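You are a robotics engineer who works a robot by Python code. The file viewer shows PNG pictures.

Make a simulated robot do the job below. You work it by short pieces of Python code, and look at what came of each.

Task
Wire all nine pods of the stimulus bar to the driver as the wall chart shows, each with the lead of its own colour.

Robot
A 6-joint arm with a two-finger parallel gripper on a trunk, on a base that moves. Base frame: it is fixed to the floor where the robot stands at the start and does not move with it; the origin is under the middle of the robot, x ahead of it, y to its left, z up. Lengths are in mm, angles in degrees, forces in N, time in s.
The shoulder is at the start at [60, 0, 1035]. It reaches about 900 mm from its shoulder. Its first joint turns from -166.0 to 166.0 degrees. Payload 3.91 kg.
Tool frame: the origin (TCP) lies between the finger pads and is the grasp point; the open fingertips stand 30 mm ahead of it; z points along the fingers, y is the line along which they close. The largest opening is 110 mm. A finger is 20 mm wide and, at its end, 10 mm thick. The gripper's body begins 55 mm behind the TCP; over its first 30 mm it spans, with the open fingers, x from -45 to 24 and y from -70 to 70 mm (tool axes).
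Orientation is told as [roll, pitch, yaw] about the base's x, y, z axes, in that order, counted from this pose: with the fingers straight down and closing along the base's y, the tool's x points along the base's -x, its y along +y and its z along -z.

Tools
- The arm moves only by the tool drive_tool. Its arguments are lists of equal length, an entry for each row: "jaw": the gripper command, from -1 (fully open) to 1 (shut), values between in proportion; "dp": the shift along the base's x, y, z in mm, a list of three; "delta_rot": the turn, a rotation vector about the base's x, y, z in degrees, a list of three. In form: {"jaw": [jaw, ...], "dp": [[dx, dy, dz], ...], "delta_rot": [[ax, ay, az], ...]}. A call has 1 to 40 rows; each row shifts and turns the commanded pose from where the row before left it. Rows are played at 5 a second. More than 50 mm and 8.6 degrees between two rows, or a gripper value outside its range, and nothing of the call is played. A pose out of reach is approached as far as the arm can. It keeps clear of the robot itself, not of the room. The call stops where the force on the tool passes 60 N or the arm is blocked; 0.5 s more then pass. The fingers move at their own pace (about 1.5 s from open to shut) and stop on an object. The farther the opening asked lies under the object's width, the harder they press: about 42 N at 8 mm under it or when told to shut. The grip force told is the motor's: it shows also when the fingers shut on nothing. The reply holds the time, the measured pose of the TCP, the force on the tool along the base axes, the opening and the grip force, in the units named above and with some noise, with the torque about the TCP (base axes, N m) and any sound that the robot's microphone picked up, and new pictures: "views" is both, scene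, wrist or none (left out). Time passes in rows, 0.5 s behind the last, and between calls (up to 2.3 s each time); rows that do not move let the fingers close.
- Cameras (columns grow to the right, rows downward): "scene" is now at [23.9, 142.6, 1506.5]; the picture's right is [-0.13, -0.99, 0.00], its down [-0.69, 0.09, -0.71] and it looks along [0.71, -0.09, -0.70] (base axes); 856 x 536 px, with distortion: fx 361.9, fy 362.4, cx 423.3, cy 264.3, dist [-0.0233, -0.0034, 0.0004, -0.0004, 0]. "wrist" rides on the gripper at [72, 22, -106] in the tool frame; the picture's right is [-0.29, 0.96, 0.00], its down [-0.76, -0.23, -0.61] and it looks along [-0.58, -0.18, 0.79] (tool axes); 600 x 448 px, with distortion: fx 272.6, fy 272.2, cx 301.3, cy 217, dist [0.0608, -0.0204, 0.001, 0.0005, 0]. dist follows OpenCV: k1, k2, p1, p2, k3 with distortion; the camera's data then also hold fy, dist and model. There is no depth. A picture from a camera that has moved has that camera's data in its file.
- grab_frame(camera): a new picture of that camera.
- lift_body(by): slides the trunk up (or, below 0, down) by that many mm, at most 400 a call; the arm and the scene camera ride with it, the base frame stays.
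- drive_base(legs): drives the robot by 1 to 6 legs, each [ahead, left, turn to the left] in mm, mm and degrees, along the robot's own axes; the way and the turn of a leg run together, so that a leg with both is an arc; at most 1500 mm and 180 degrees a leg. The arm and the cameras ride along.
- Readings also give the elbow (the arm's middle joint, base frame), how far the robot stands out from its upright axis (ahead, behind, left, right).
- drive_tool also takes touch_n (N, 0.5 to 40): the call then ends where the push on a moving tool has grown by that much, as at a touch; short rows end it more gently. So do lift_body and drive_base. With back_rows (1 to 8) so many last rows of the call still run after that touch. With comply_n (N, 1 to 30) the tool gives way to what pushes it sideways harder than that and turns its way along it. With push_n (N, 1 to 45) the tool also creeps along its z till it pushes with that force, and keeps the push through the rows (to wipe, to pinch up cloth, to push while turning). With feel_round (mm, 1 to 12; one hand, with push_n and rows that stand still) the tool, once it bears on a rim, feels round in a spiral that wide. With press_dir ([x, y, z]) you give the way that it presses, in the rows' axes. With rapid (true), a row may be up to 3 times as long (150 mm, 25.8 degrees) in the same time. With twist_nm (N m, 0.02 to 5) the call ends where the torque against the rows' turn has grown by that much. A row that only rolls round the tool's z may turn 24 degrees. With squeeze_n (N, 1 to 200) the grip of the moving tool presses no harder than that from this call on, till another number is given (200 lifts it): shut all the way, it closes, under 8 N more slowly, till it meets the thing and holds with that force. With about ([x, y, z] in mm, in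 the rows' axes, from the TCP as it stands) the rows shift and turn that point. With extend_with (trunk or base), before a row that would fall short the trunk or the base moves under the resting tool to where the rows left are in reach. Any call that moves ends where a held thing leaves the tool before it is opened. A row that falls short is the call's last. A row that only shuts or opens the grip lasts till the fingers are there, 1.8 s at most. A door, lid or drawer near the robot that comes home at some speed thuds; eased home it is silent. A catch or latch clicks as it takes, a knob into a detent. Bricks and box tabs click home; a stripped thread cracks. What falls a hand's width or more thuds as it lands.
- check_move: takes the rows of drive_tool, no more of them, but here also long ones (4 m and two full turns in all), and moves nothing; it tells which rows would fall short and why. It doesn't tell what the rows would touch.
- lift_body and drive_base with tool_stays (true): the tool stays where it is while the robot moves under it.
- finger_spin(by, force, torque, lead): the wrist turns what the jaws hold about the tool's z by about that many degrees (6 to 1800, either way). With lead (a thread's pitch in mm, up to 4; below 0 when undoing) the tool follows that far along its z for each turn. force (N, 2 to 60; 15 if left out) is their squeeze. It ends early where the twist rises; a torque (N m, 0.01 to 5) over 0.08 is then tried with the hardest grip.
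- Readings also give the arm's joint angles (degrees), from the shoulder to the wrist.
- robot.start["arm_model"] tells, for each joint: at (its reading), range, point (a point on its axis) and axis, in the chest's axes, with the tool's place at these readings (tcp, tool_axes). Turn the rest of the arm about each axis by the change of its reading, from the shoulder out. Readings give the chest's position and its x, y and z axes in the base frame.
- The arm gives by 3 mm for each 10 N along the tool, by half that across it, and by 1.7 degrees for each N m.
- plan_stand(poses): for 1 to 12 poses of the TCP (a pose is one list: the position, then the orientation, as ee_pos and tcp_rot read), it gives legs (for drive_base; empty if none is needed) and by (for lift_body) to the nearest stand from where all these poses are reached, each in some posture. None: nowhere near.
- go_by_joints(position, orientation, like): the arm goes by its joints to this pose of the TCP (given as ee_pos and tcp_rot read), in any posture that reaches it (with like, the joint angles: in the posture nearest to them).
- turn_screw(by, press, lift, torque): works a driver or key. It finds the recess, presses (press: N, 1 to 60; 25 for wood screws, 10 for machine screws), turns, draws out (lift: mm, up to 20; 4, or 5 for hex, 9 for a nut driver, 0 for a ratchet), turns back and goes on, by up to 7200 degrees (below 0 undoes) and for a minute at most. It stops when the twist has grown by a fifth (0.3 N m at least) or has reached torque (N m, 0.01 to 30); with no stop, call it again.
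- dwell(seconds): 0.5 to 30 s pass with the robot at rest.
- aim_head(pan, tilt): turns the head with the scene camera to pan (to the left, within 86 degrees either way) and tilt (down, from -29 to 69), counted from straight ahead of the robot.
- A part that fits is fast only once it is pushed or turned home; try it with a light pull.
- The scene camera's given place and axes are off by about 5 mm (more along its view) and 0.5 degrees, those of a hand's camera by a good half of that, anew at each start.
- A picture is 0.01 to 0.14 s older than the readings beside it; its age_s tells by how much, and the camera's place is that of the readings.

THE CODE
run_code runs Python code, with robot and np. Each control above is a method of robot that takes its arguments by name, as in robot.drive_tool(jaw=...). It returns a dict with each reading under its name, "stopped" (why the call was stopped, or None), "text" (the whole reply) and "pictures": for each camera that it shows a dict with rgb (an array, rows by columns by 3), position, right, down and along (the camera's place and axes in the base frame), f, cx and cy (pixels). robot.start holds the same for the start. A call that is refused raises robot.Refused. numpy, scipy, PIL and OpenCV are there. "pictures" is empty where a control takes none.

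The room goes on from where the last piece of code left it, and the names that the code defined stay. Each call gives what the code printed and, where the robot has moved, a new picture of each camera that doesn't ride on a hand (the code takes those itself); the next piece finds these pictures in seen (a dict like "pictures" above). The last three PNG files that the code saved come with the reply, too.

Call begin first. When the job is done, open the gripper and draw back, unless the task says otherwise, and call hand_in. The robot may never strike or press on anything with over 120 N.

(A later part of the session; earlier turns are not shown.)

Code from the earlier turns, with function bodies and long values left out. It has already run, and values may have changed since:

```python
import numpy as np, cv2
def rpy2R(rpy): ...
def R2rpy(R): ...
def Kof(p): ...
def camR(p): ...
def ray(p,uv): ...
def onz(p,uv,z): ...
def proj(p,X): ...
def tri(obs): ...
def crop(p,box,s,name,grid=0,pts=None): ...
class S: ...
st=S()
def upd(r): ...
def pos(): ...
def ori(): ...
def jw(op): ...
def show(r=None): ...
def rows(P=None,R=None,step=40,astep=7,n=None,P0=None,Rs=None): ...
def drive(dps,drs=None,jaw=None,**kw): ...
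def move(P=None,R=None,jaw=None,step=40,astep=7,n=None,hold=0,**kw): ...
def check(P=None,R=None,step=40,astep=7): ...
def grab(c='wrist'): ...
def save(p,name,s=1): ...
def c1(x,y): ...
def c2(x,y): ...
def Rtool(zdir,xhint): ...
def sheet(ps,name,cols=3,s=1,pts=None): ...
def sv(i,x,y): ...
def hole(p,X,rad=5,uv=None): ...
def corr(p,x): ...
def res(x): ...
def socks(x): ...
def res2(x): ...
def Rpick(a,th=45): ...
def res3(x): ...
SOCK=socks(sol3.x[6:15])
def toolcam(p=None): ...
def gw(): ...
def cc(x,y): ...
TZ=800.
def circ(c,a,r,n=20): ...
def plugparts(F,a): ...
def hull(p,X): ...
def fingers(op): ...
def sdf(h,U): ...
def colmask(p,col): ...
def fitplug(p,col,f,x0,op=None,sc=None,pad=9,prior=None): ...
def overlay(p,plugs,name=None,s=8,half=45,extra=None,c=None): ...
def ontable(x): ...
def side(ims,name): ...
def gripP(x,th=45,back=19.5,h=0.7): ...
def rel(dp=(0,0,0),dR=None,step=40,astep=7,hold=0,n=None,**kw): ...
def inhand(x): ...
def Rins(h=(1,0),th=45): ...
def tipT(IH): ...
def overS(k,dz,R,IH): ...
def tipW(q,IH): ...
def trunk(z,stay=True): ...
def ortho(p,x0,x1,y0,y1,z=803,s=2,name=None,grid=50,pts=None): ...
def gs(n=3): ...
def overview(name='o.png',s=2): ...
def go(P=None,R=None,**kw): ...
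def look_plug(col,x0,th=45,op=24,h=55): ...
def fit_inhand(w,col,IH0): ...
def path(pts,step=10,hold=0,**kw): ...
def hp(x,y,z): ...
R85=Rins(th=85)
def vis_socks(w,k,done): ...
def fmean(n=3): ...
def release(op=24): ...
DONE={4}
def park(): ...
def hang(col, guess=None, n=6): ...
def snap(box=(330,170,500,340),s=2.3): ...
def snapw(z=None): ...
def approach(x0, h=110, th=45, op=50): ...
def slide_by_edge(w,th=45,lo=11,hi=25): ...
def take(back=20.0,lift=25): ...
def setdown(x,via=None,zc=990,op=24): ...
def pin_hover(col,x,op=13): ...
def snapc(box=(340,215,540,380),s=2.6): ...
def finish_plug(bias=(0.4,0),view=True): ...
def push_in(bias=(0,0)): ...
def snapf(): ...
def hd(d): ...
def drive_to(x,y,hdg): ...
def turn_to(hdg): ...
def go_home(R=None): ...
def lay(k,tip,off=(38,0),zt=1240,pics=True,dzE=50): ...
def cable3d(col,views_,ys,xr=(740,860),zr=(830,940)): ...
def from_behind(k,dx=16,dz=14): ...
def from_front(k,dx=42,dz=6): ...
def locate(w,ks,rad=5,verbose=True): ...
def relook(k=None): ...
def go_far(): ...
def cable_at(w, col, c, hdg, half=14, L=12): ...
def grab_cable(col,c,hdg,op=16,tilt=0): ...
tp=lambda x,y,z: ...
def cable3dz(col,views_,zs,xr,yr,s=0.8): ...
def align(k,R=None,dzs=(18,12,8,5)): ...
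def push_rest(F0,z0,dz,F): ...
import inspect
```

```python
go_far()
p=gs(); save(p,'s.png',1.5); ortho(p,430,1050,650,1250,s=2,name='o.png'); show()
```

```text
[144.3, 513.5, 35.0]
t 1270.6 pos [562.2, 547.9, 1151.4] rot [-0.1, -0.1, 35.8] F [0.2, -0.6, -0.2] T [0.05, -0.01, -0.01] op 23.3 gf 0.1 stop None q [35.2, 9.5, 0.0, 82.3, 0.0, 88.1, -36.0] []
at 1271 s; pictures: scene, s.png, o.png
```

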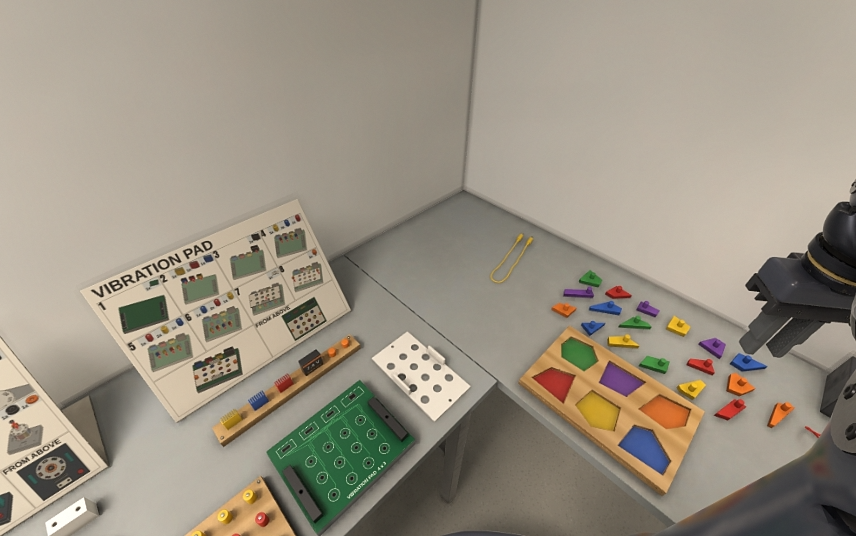

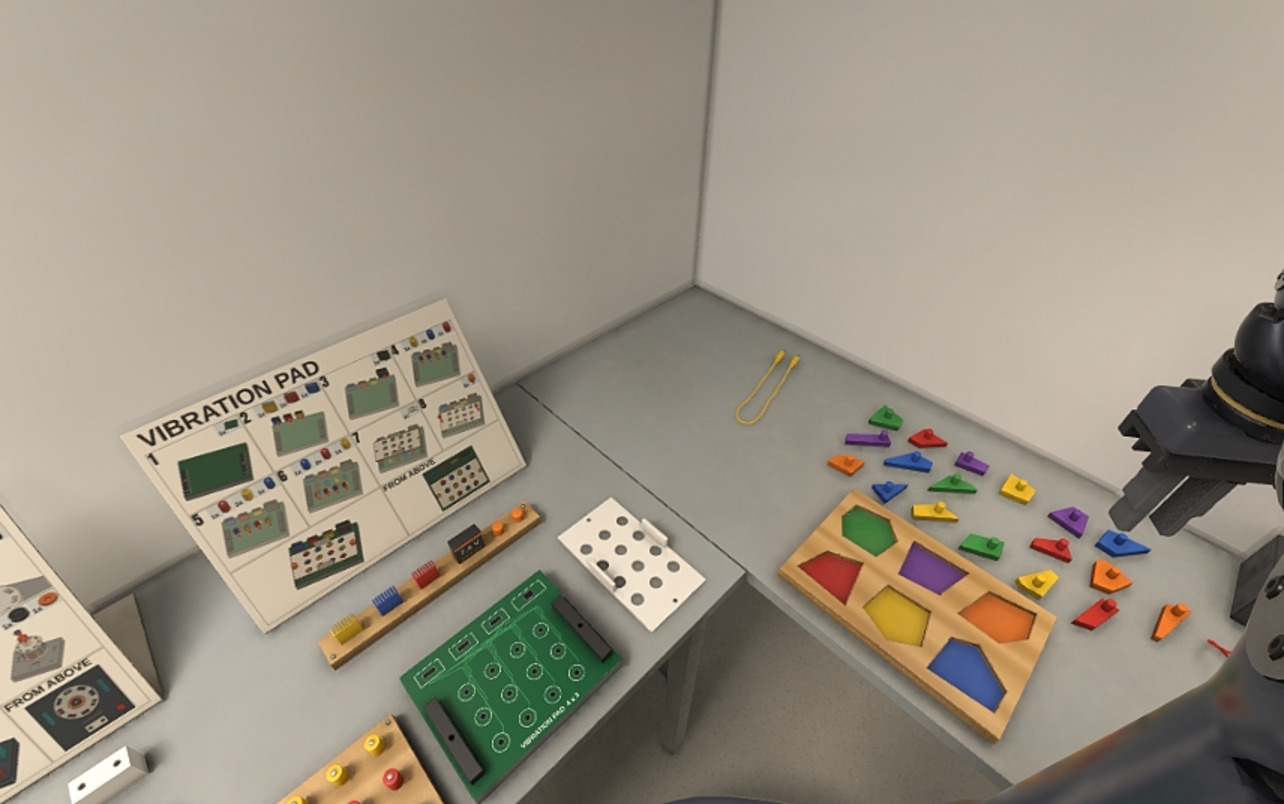

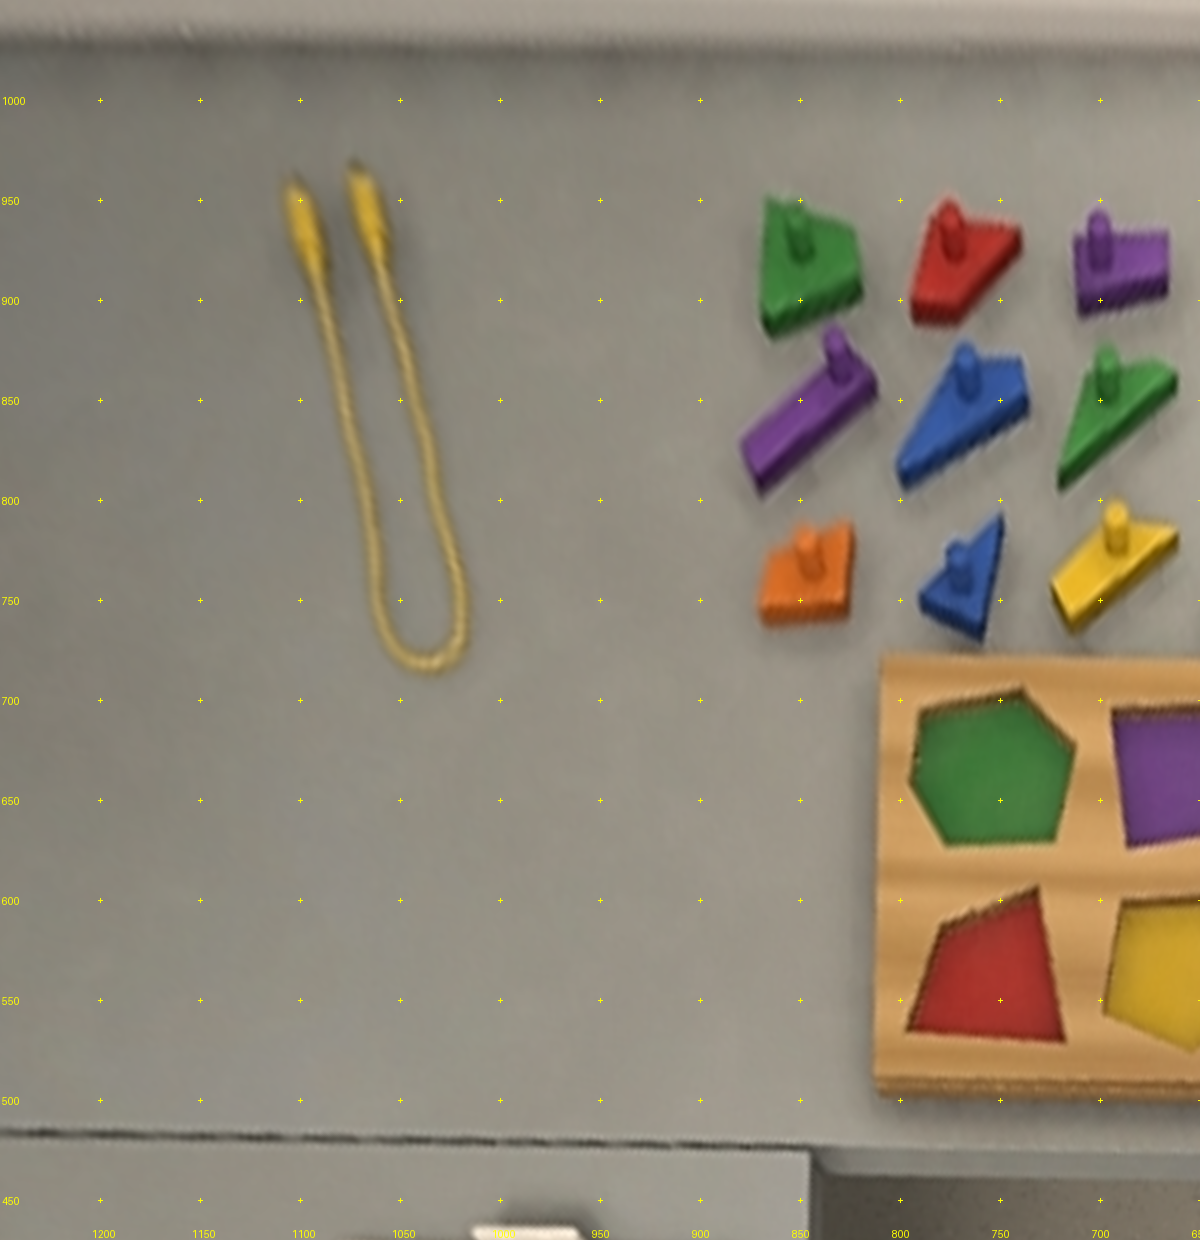

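```python
print(st.r['chest position'])
for tilt in (10,15,20,25):
    for c,h in (((752,1018),5),((735,1021),-20)):
        R=rpy2R([0,-tilt,h]); cn=np.array([10,0,30.]); P=np.r_[c,TZ]-R@cn
        print(tilt,c,check(P,R)[:120], '|', check(P+[0,0,70],R)[:60])
for x in ([760,1020,12],[770,1060,12],[750,1050,20]):
    P,R=gripP(x); print(x,P,check(P,R)[:200])
```

```text
[147.8, 514.1, 1032.4]
10 (752, 1018) every row is in reach | would fall short: row 15 (row 15: joint 3 at its end (1 is a
10 (735, 1021) every row is in reach | would fall short: row 15 (row 15: joint 3 at its end (1 is a
15 (752, 1018) every row is in reach | every row is in reach
15 (735, 1021) every row is in reach | every row is in reach
20 (752, 1018) every row is in reach | every row is in reach
20 (735, 1021) every row is in reach | every row is in reach
25 (752, 1018) every row is in reach | every row is in reach
25 (735, 1021) every row is in reach | every row is in reach
[760, 1020, 12] [ 727.09 1013.01  828.98] every row is in reach
[770, 1060, 12] [ 737.09 1053.01  828.98] every row is in reach
[750, 1050, 20] [ 718.39 1038.49  828.98] every row is in reach
at 1271 s; pictures: scene
```

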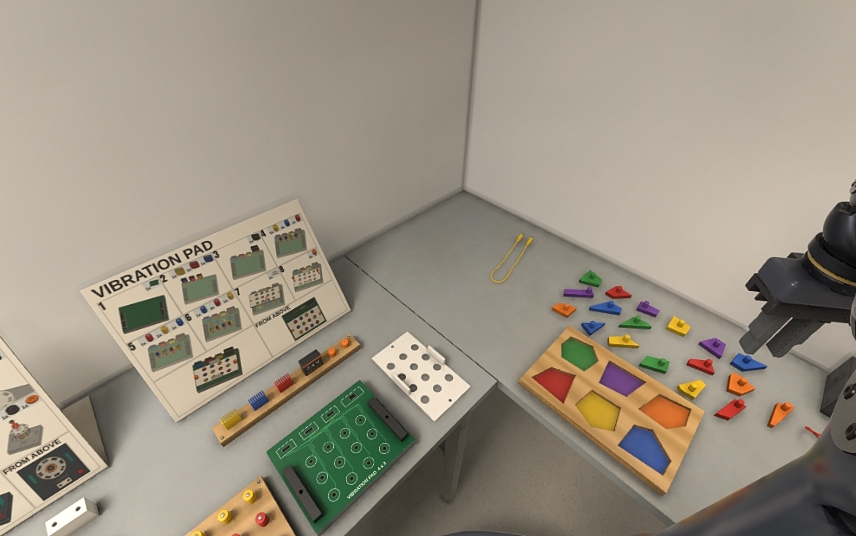

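```python
go([640,900,1050],rpy2R([0,-10,15]),jaw=jw(50))
grab_cable('yellow',(750,1018),5,tilt=17)
save(gw(),'w.png',1.5)
```

```text
[ 750.22 1015.5 ] 3.803734305863559 7
STOPPED stopped in row 11: the force on the tool changed by as much as was asked; the commanded pose now lies on the row's line, as far along as the tool got
0.9900971045932465
t 1281.0 pos [750.1, 1016.2, 832.6] rot [0.0, -16.7, 3.8] F [0.3, -0.8, 0.4] T [0.0, -0.02, 0.03] op 1.4 gf 41.6 stop None q [-8.0, 79.9, 0.0, 21.9, -11.6, 65.5, 42.9] []
at 1281 s; pictures: scene, g.png, w.png
```

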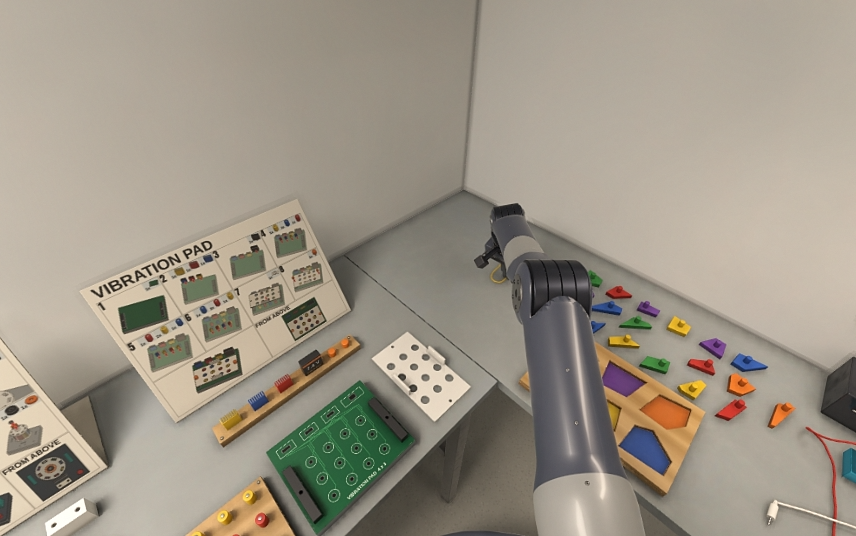

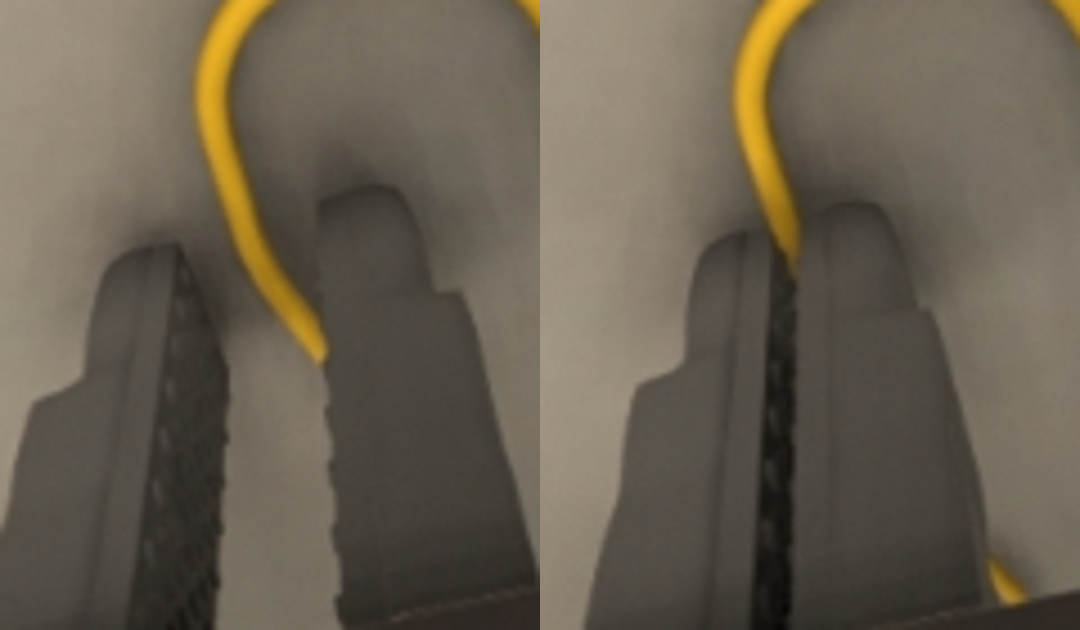

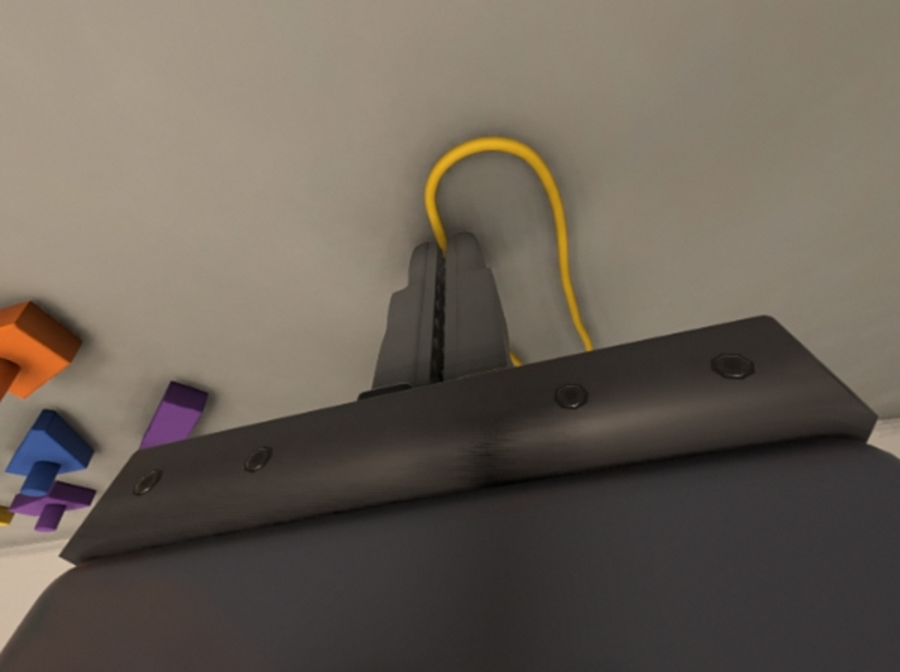

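```python
rel([0,0,3],step=2); rel([-195,-42,0],step=8,hold=2); show()
rel([0,0,-2],step=2)
drive([[0,0,0]]*3,jaw=jw(20)); rel([0,0,80],step=15)
go([520,760,1120],rpy2R([0,0,20]))
p=gs(); ortho(p,430,1050,650,1250,s=2,name='o.png')
```

```text
t 1287.3 pos [555.1, 970.7, 835.5] rot [-0.1, -16.9, 3.7] F [0.5, 0.9, -0.4] T [-0.02, 0.02, 0.0] op 1.4 gf 41.6 stop None q [-19.3, 54.0, 0.0, 76.3, -20.1, 40.6, 64.9] []
at 1293 s; pictures: scene, o.png
```

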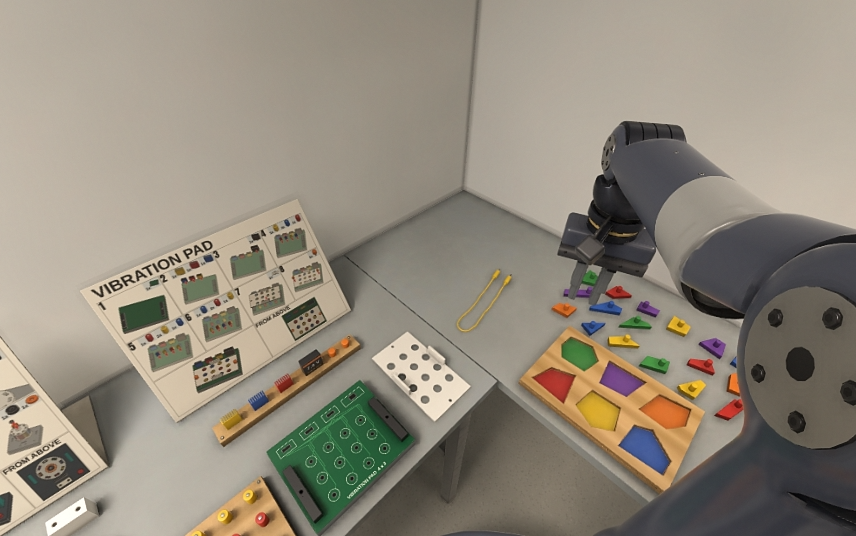

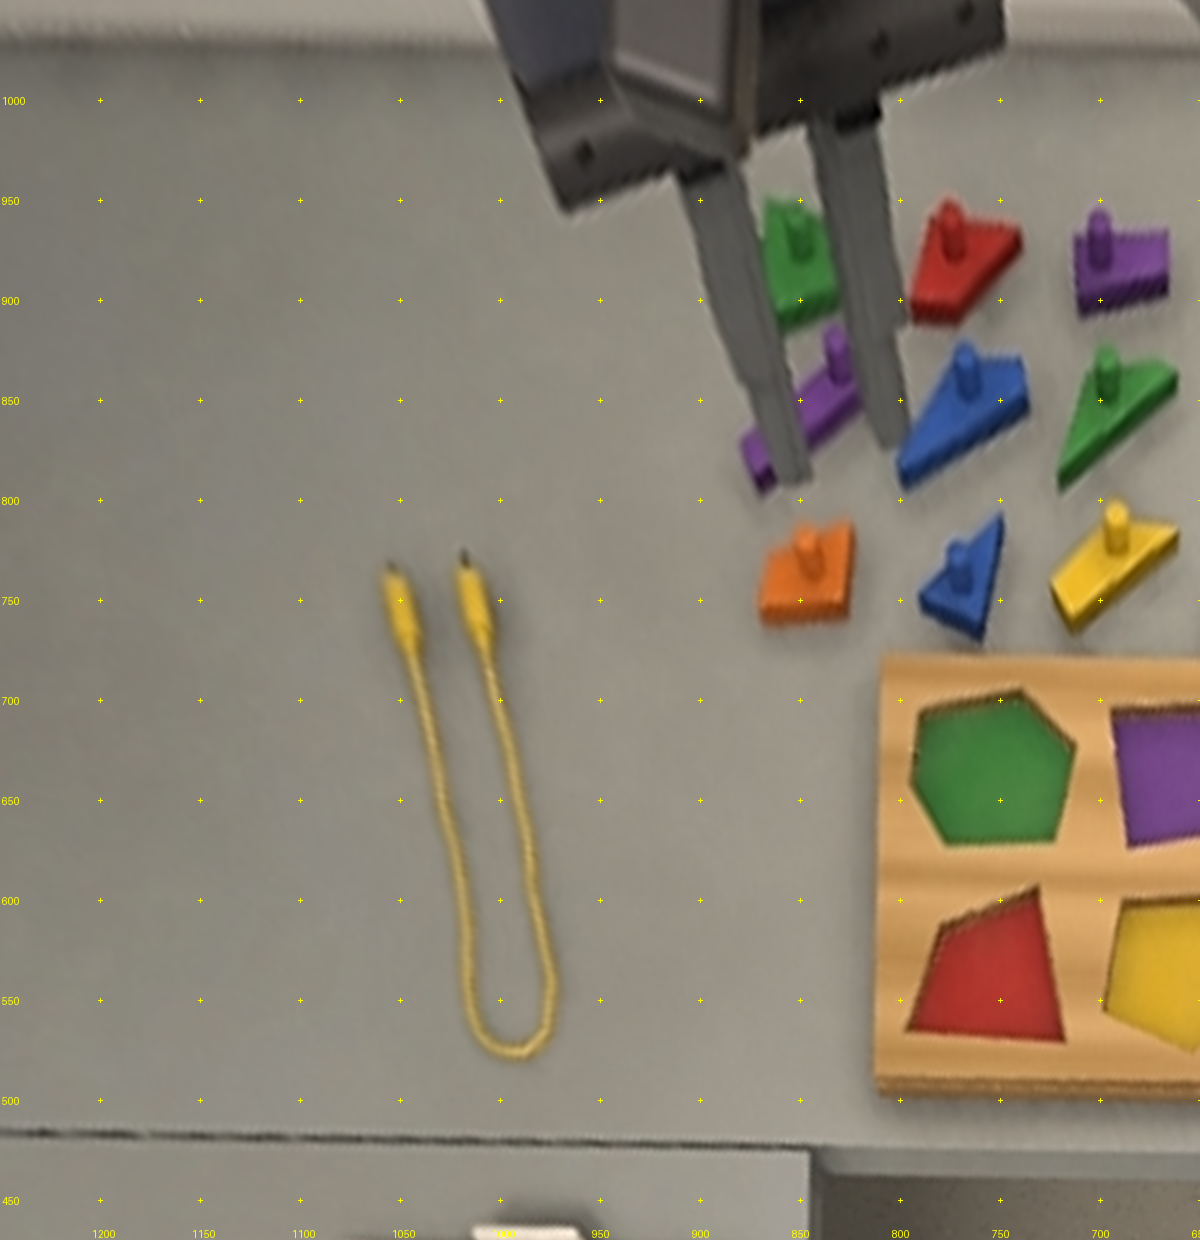

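```python
x0=[762,1016,14]; P,R=gripP(x0); a=ontable(x0)[1]
st.jaw=jw(40)
path([([650,930,1010],rpy2R([0,0,100])),([660,950,1000],Rpick(a,15)),(P+[0,0,100],R)],step=20); show()
look_plug('yellow',x0,op=22)
```

```text
t 1303.4 pos [730.3, 1008.3, 929.5] rot [0.0, 44.8, -166.5] F [0.1, 0.3, 0.2] T [0.02, 0.0, 0.0] op 39.4 gf 0.0 stop None q [-12.2, 57.6, 0.0, 59.4, -46.9, 32.3, -112.6] []
far fit [ 754.29 1008.95   11.43] 0.9977033924906978
near fit [ 753.64 1009.35   10.74] 0.986716818037391
at 1305 s; pictures: scene, f.png
```

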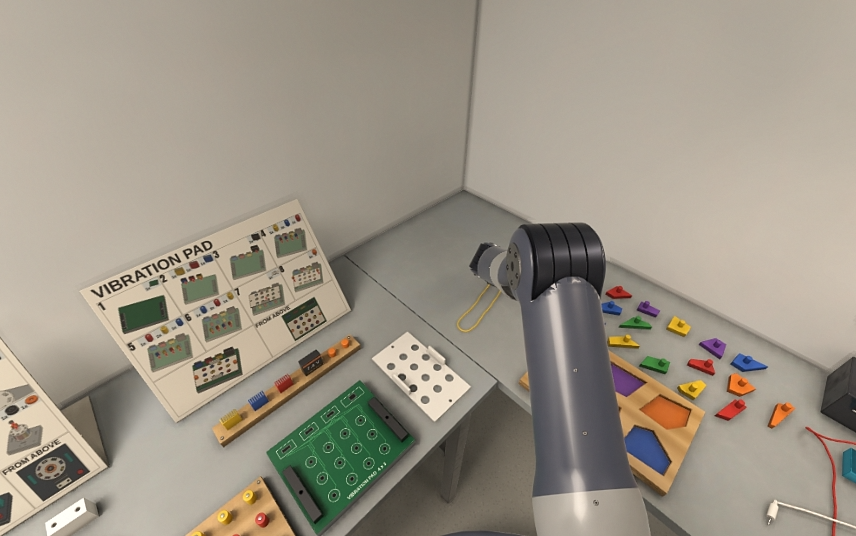

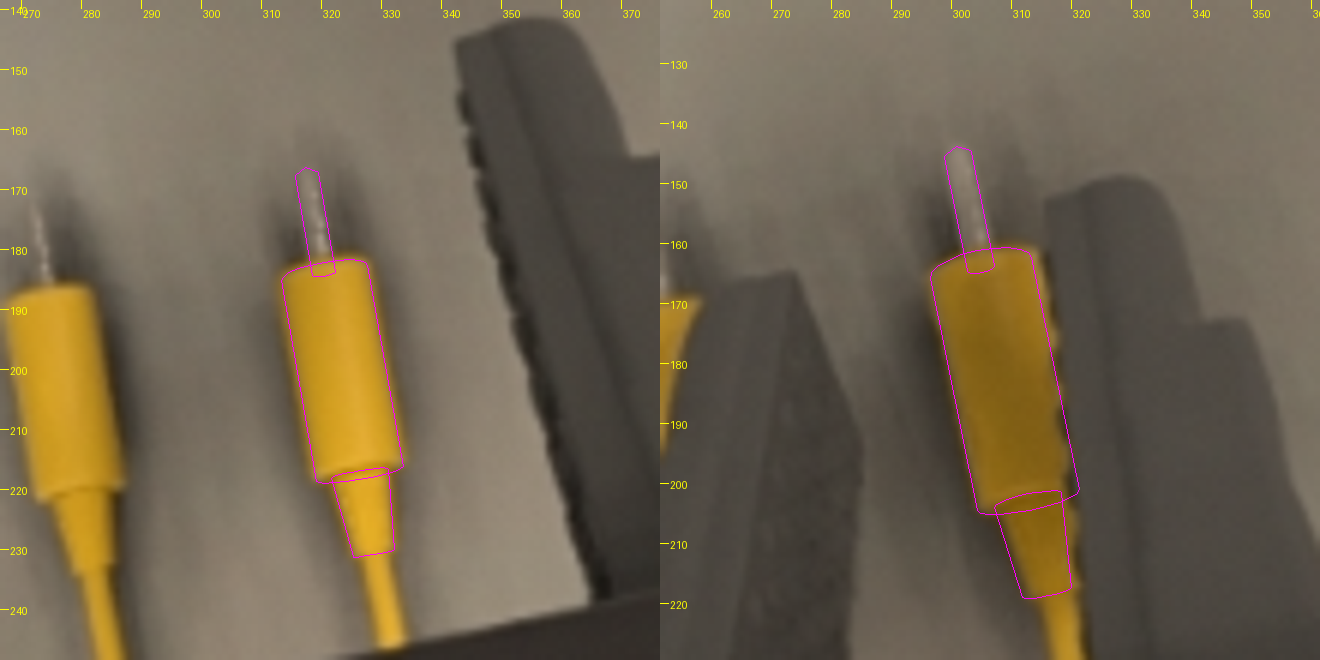

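```python
take(back=20)
```

```text
STOPPED stopped in row 10: the force on the tool changed by as much as was asked; the commanded pose now lies on the row's line, as far along as the tool got
touch True [0.14, -0.06, 0.19] corner height -0.4 0.4
opening 10.0 [-0.8, 0.4, 0.0]
in hand [20.3  5.4  0.   0.1] op 10.0
at 1312 s; pictures: scene, g.png
```

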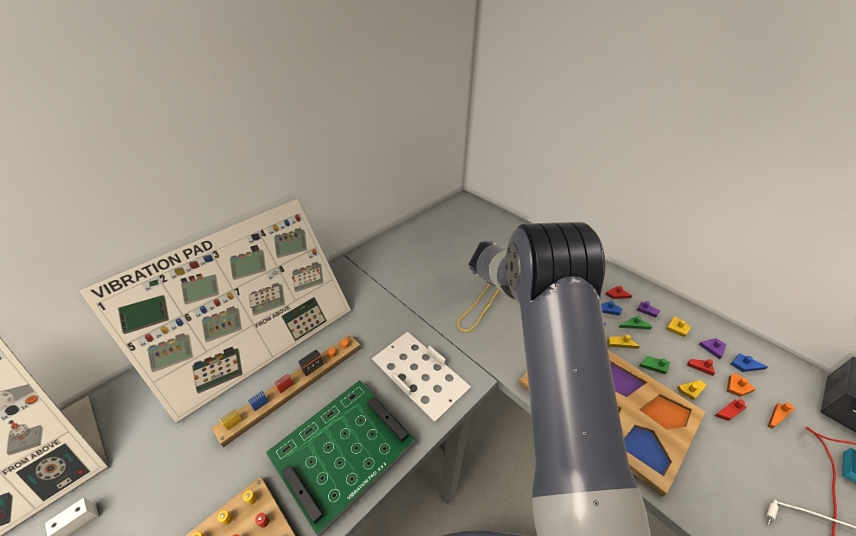

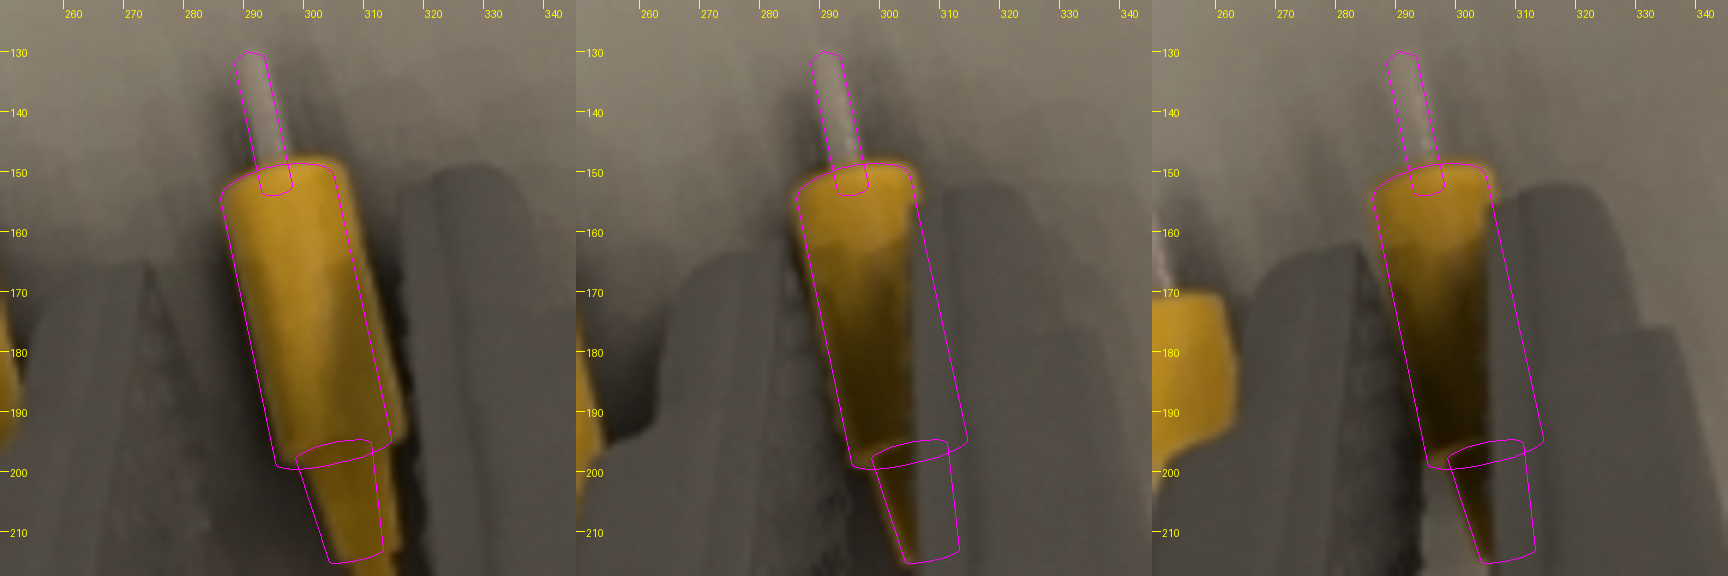

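```python
a=ontable(st.plug[1])[1]
path([([680,1010,1000],Rpick(a,40)),([620,1040,1180],Rpick(hd(10),40)),([600,1030,1290],Rpick(hd(20),42))],step=10,hold=3)
s1=crop(gs(1),(300,0,800,450),1.5,None)
path([([500,870,1300],rpy2R([0,15,150])),([490,830,1310],rpy2R([0,-12,90])),([540,830,1340],Rins(hd(35),th=60))],step=10,hold=3); show()
s2=crop(gs(1),(300,0,800,450),1.5,None); side([s1,s2],'s.png')
```

```text
t 1333.4 pos [542.1, 829.3, 1340.6] rot [0.1, -30.0, 35.1] F [0.6, 0.5, -0.5] T [-0.02, 0.02, 0.01] op 9.9 gf 41.8 stop None q [-5.1, 9.0, 0.0, 54.8, -2.4, 86.3, 4.6] []
at 1333 s; pictures: scene, s.png
```

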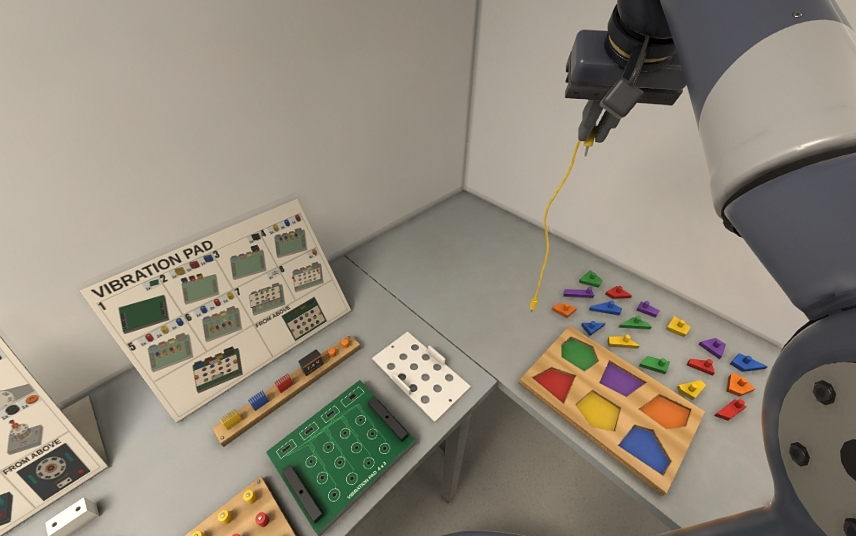

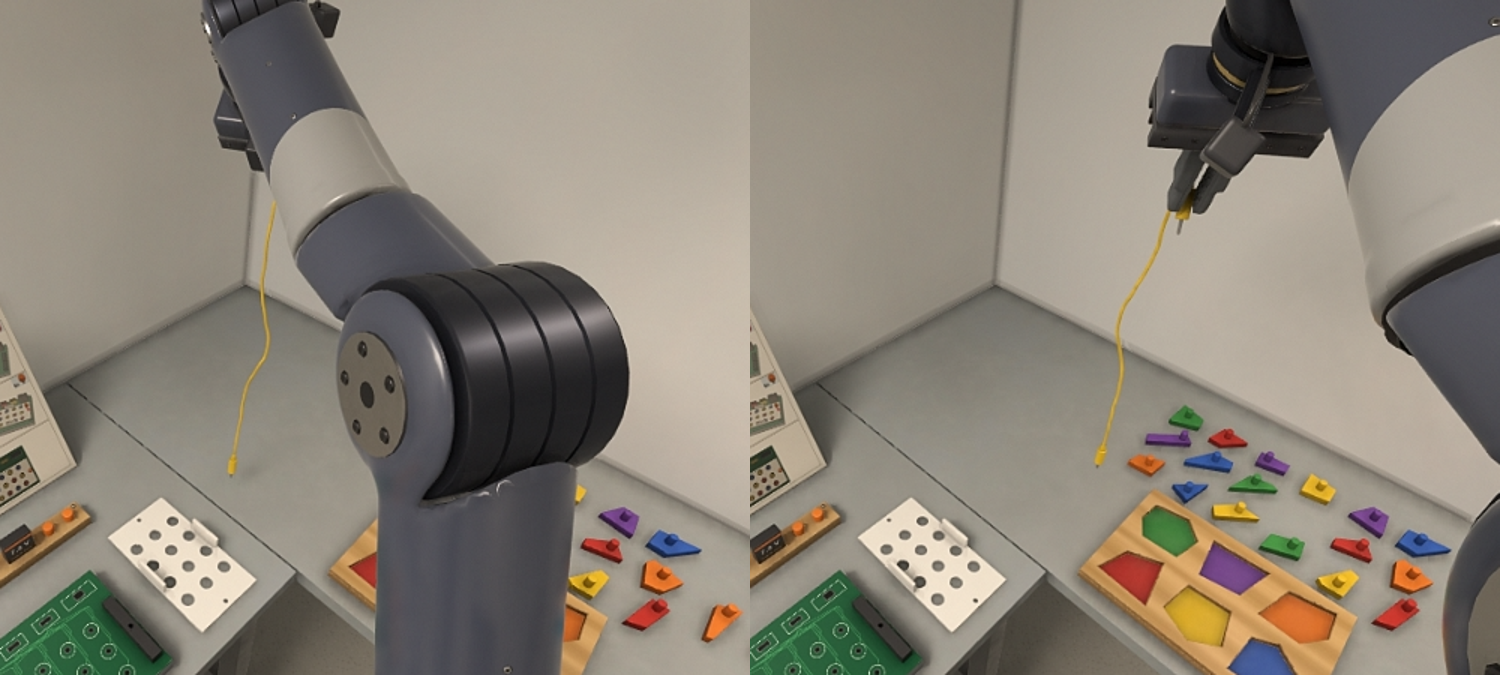

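```python
go_home()
go([500,300,1300],R85,step=6); upd(robot.dwell(seconds=15))
p=gs(); save(p,'s.png',1.5); save(gw(),'w.png',1.5); show()
```

```text
[100.5, 63.1, -0.5]
t 1342.6 pos [605.8, 57.6, 1346.6] rot [0.2, -29.9, -0.5] F [0.6, -0.6, -0.1] T [0.04, 0.01, 0.01] op 9.9 gf 41.8 stop None q [-0.6, 9.7, 0.0, 53.2, -0.1, 87.2, 0.6] []
t 1369.4 pos [502.8, 298.6, 1301.4] rot [-0.2, -5.0, -0.2] F [-0.4, 0.1, -0.6] T [0.02, 0.0, -0.01] op 9.9 gf 41.9 stop None q [-36.7, 18.5, 0.0, 45.8, -3.2, 111.6, 35.0] []
at 1369 s; pictures: scene, s.png, w.png
```

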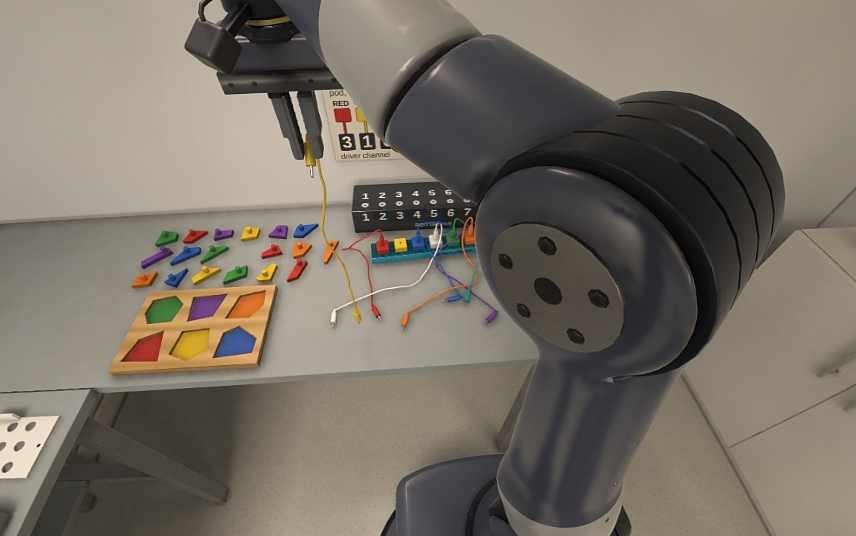

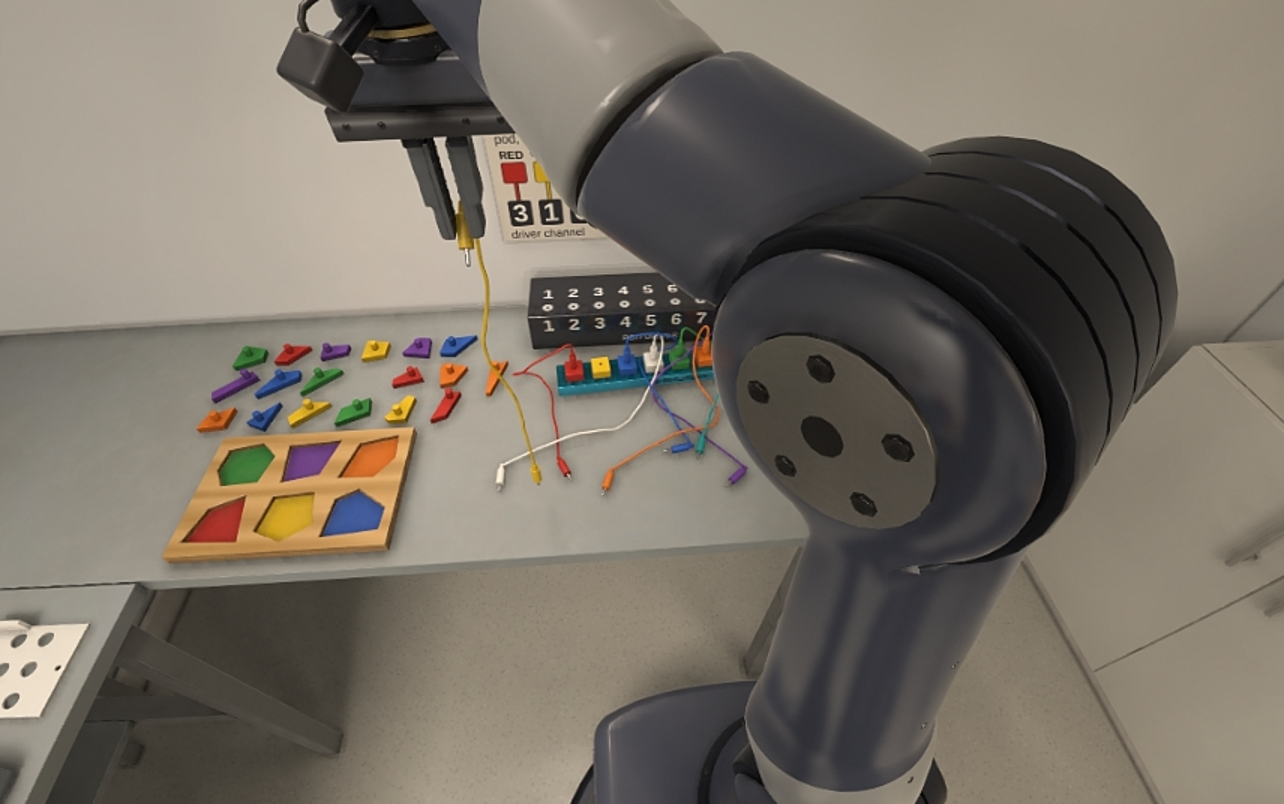

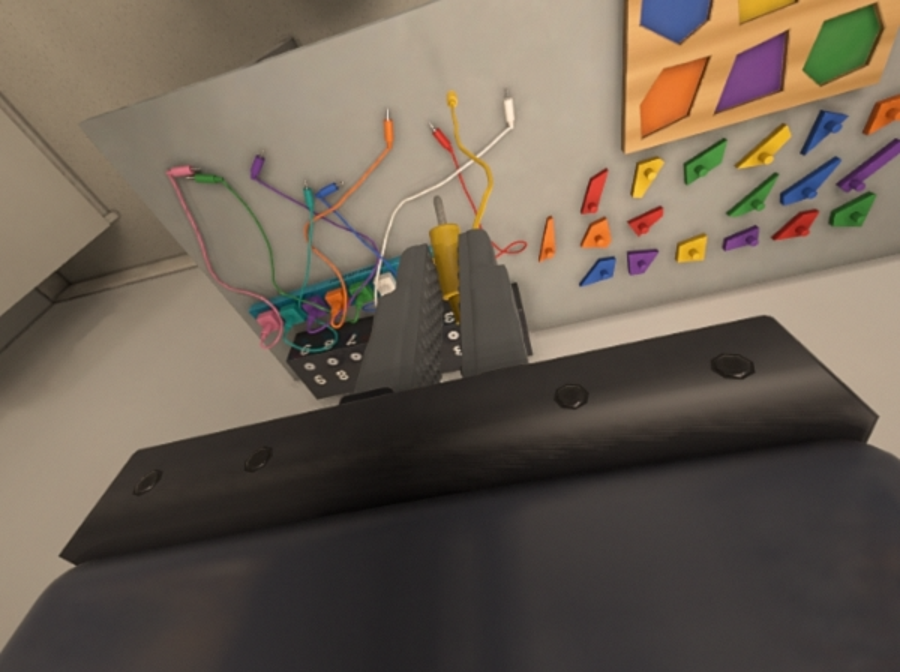

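```python
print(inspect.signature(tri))
w=gw(); p=gs()
side([crop(p,(330,290,390,340),10,None),crop(w,(270,40,330,90),10,None)],'s.png')
try: print(tri([p,w],[(358.7,323),(300.5,61)]))
except Exception as e: print(e)
print(pos())
```

```text
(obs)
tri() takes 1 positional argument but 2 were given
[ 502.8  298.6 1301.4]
at 1369 s; pictures: s.png
```

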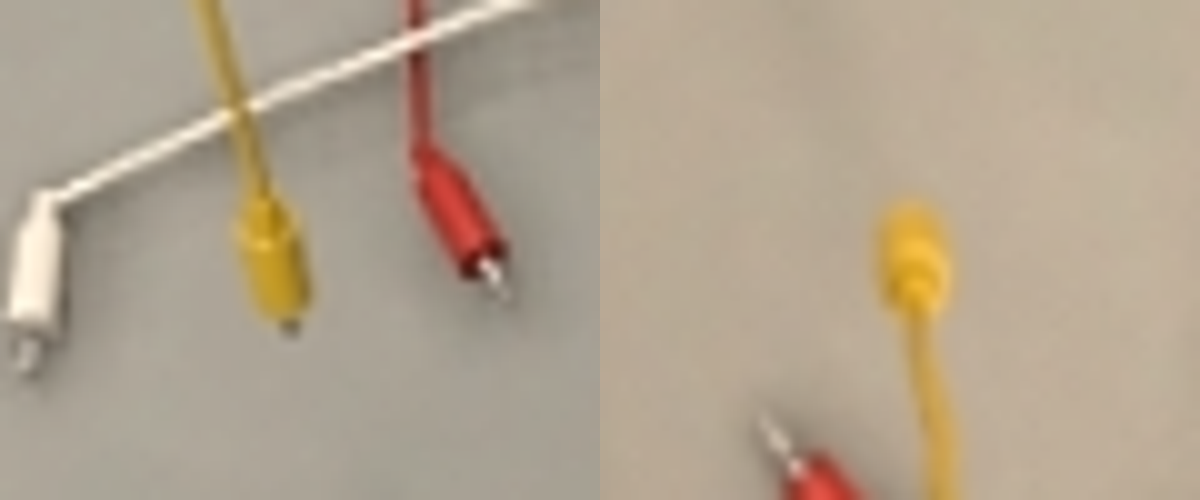

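```python
print(tri([(p,(357.7,319.5)),(w,(301.2,64.5))]))
```

```text
(array([547.16, 300.11, 871.19]), [array([ 0.7, -0.4]), array([ 0.7, -0.7])])
at 1369 s; pictures: none, as the robot has not moved
```

```python
go([484,137,1290],R85,step=5); upd(robot.dwell(seconds=8))
lay(1,(528,138),off=(44,2),zt=1245,dzE=80); show()
save(gw(),'w.png',1.5)
```

```text
t 1409.3 pos [766.8, 198.8, 970.0] rot [-0.3, -45.2, 0.3] F [-0.9, 0.8, -1.1] T [0.01, -0.01, 0.01] op 9.9 gf 42.4 stop None q [-17.2, 28.9, 0.0, 65.5, -17.4, 43.0, 24.7] []
at 1409 s; pictures: scene, s.png, w.png
```

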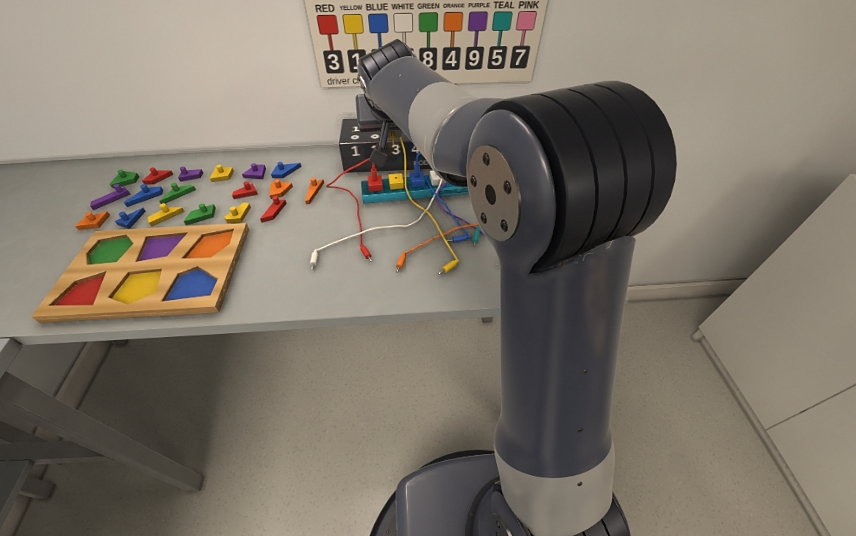

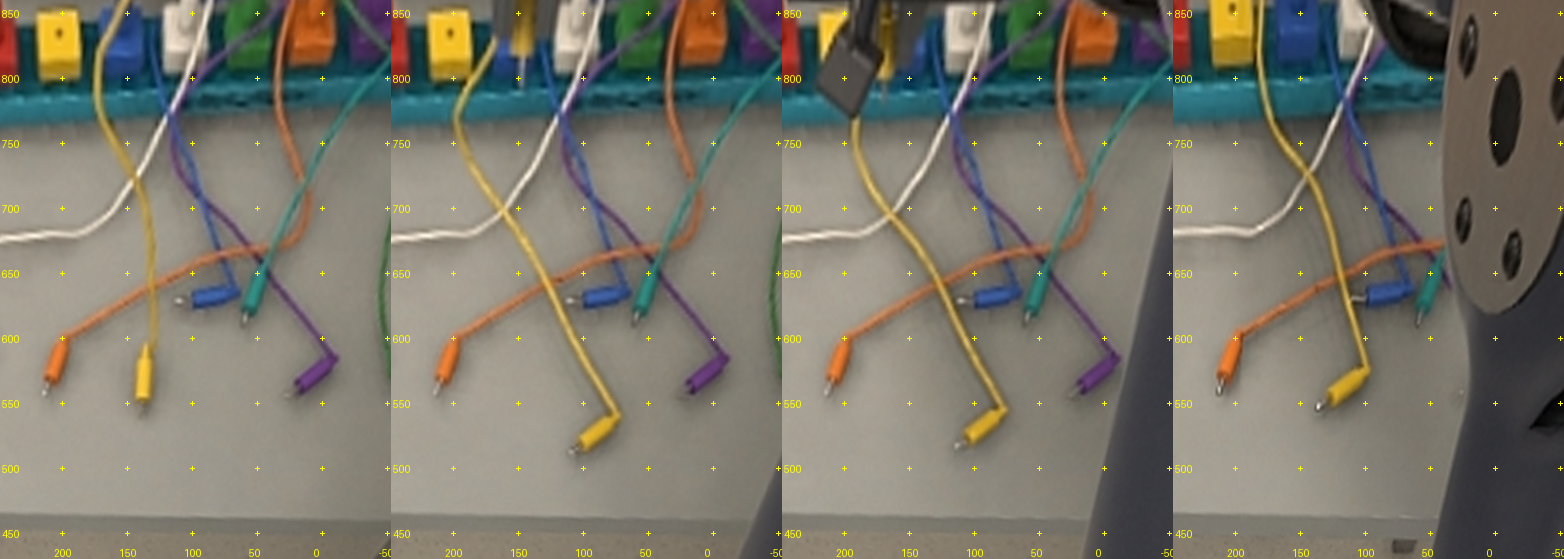

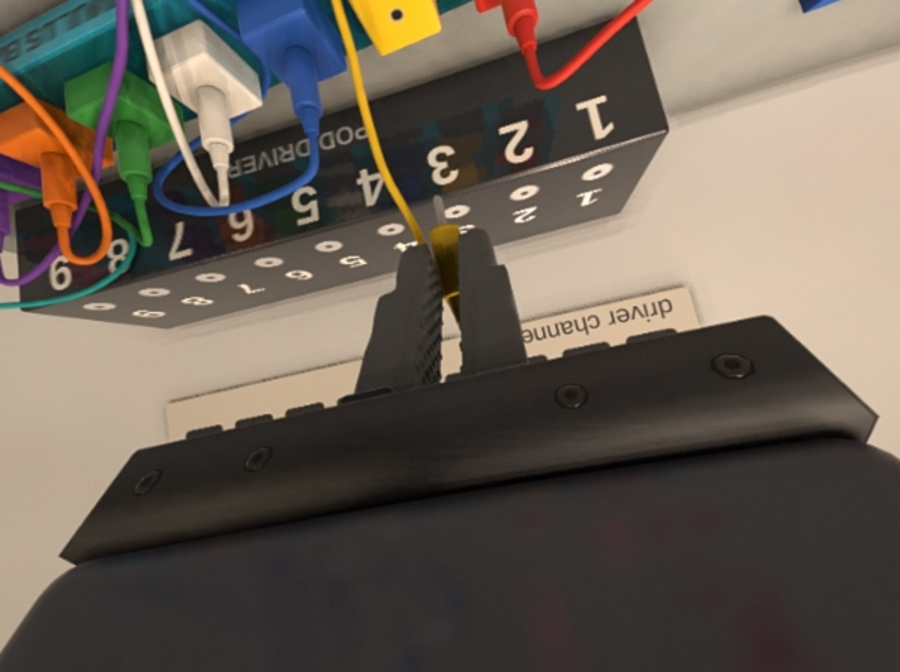

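```python
align(1)
```

```text
tip-socket [-0.9   0.46 17.64] filtered [-0.9   0.46 17.64] [1] F [-0.3, -0.8, 0.2]
tip-socket [ 0.49 -0.1  11.85] filtered [ 0.49 -0.07 11.93] [1] F [-0.9, -0.1, 0.1]
tip-socket [1.08 0.61 7.86] filtered [0.69 0.43 7.95] [1] F [-1.2, -0.3, 0.2]
tip-socket [1.45 0.4  4.7 ] filtered [0.74 0.28 4.93] [1] F [-0.3, 0.3, 0.5]
at 1416 s; pictures: scene, f.png, w.png
```

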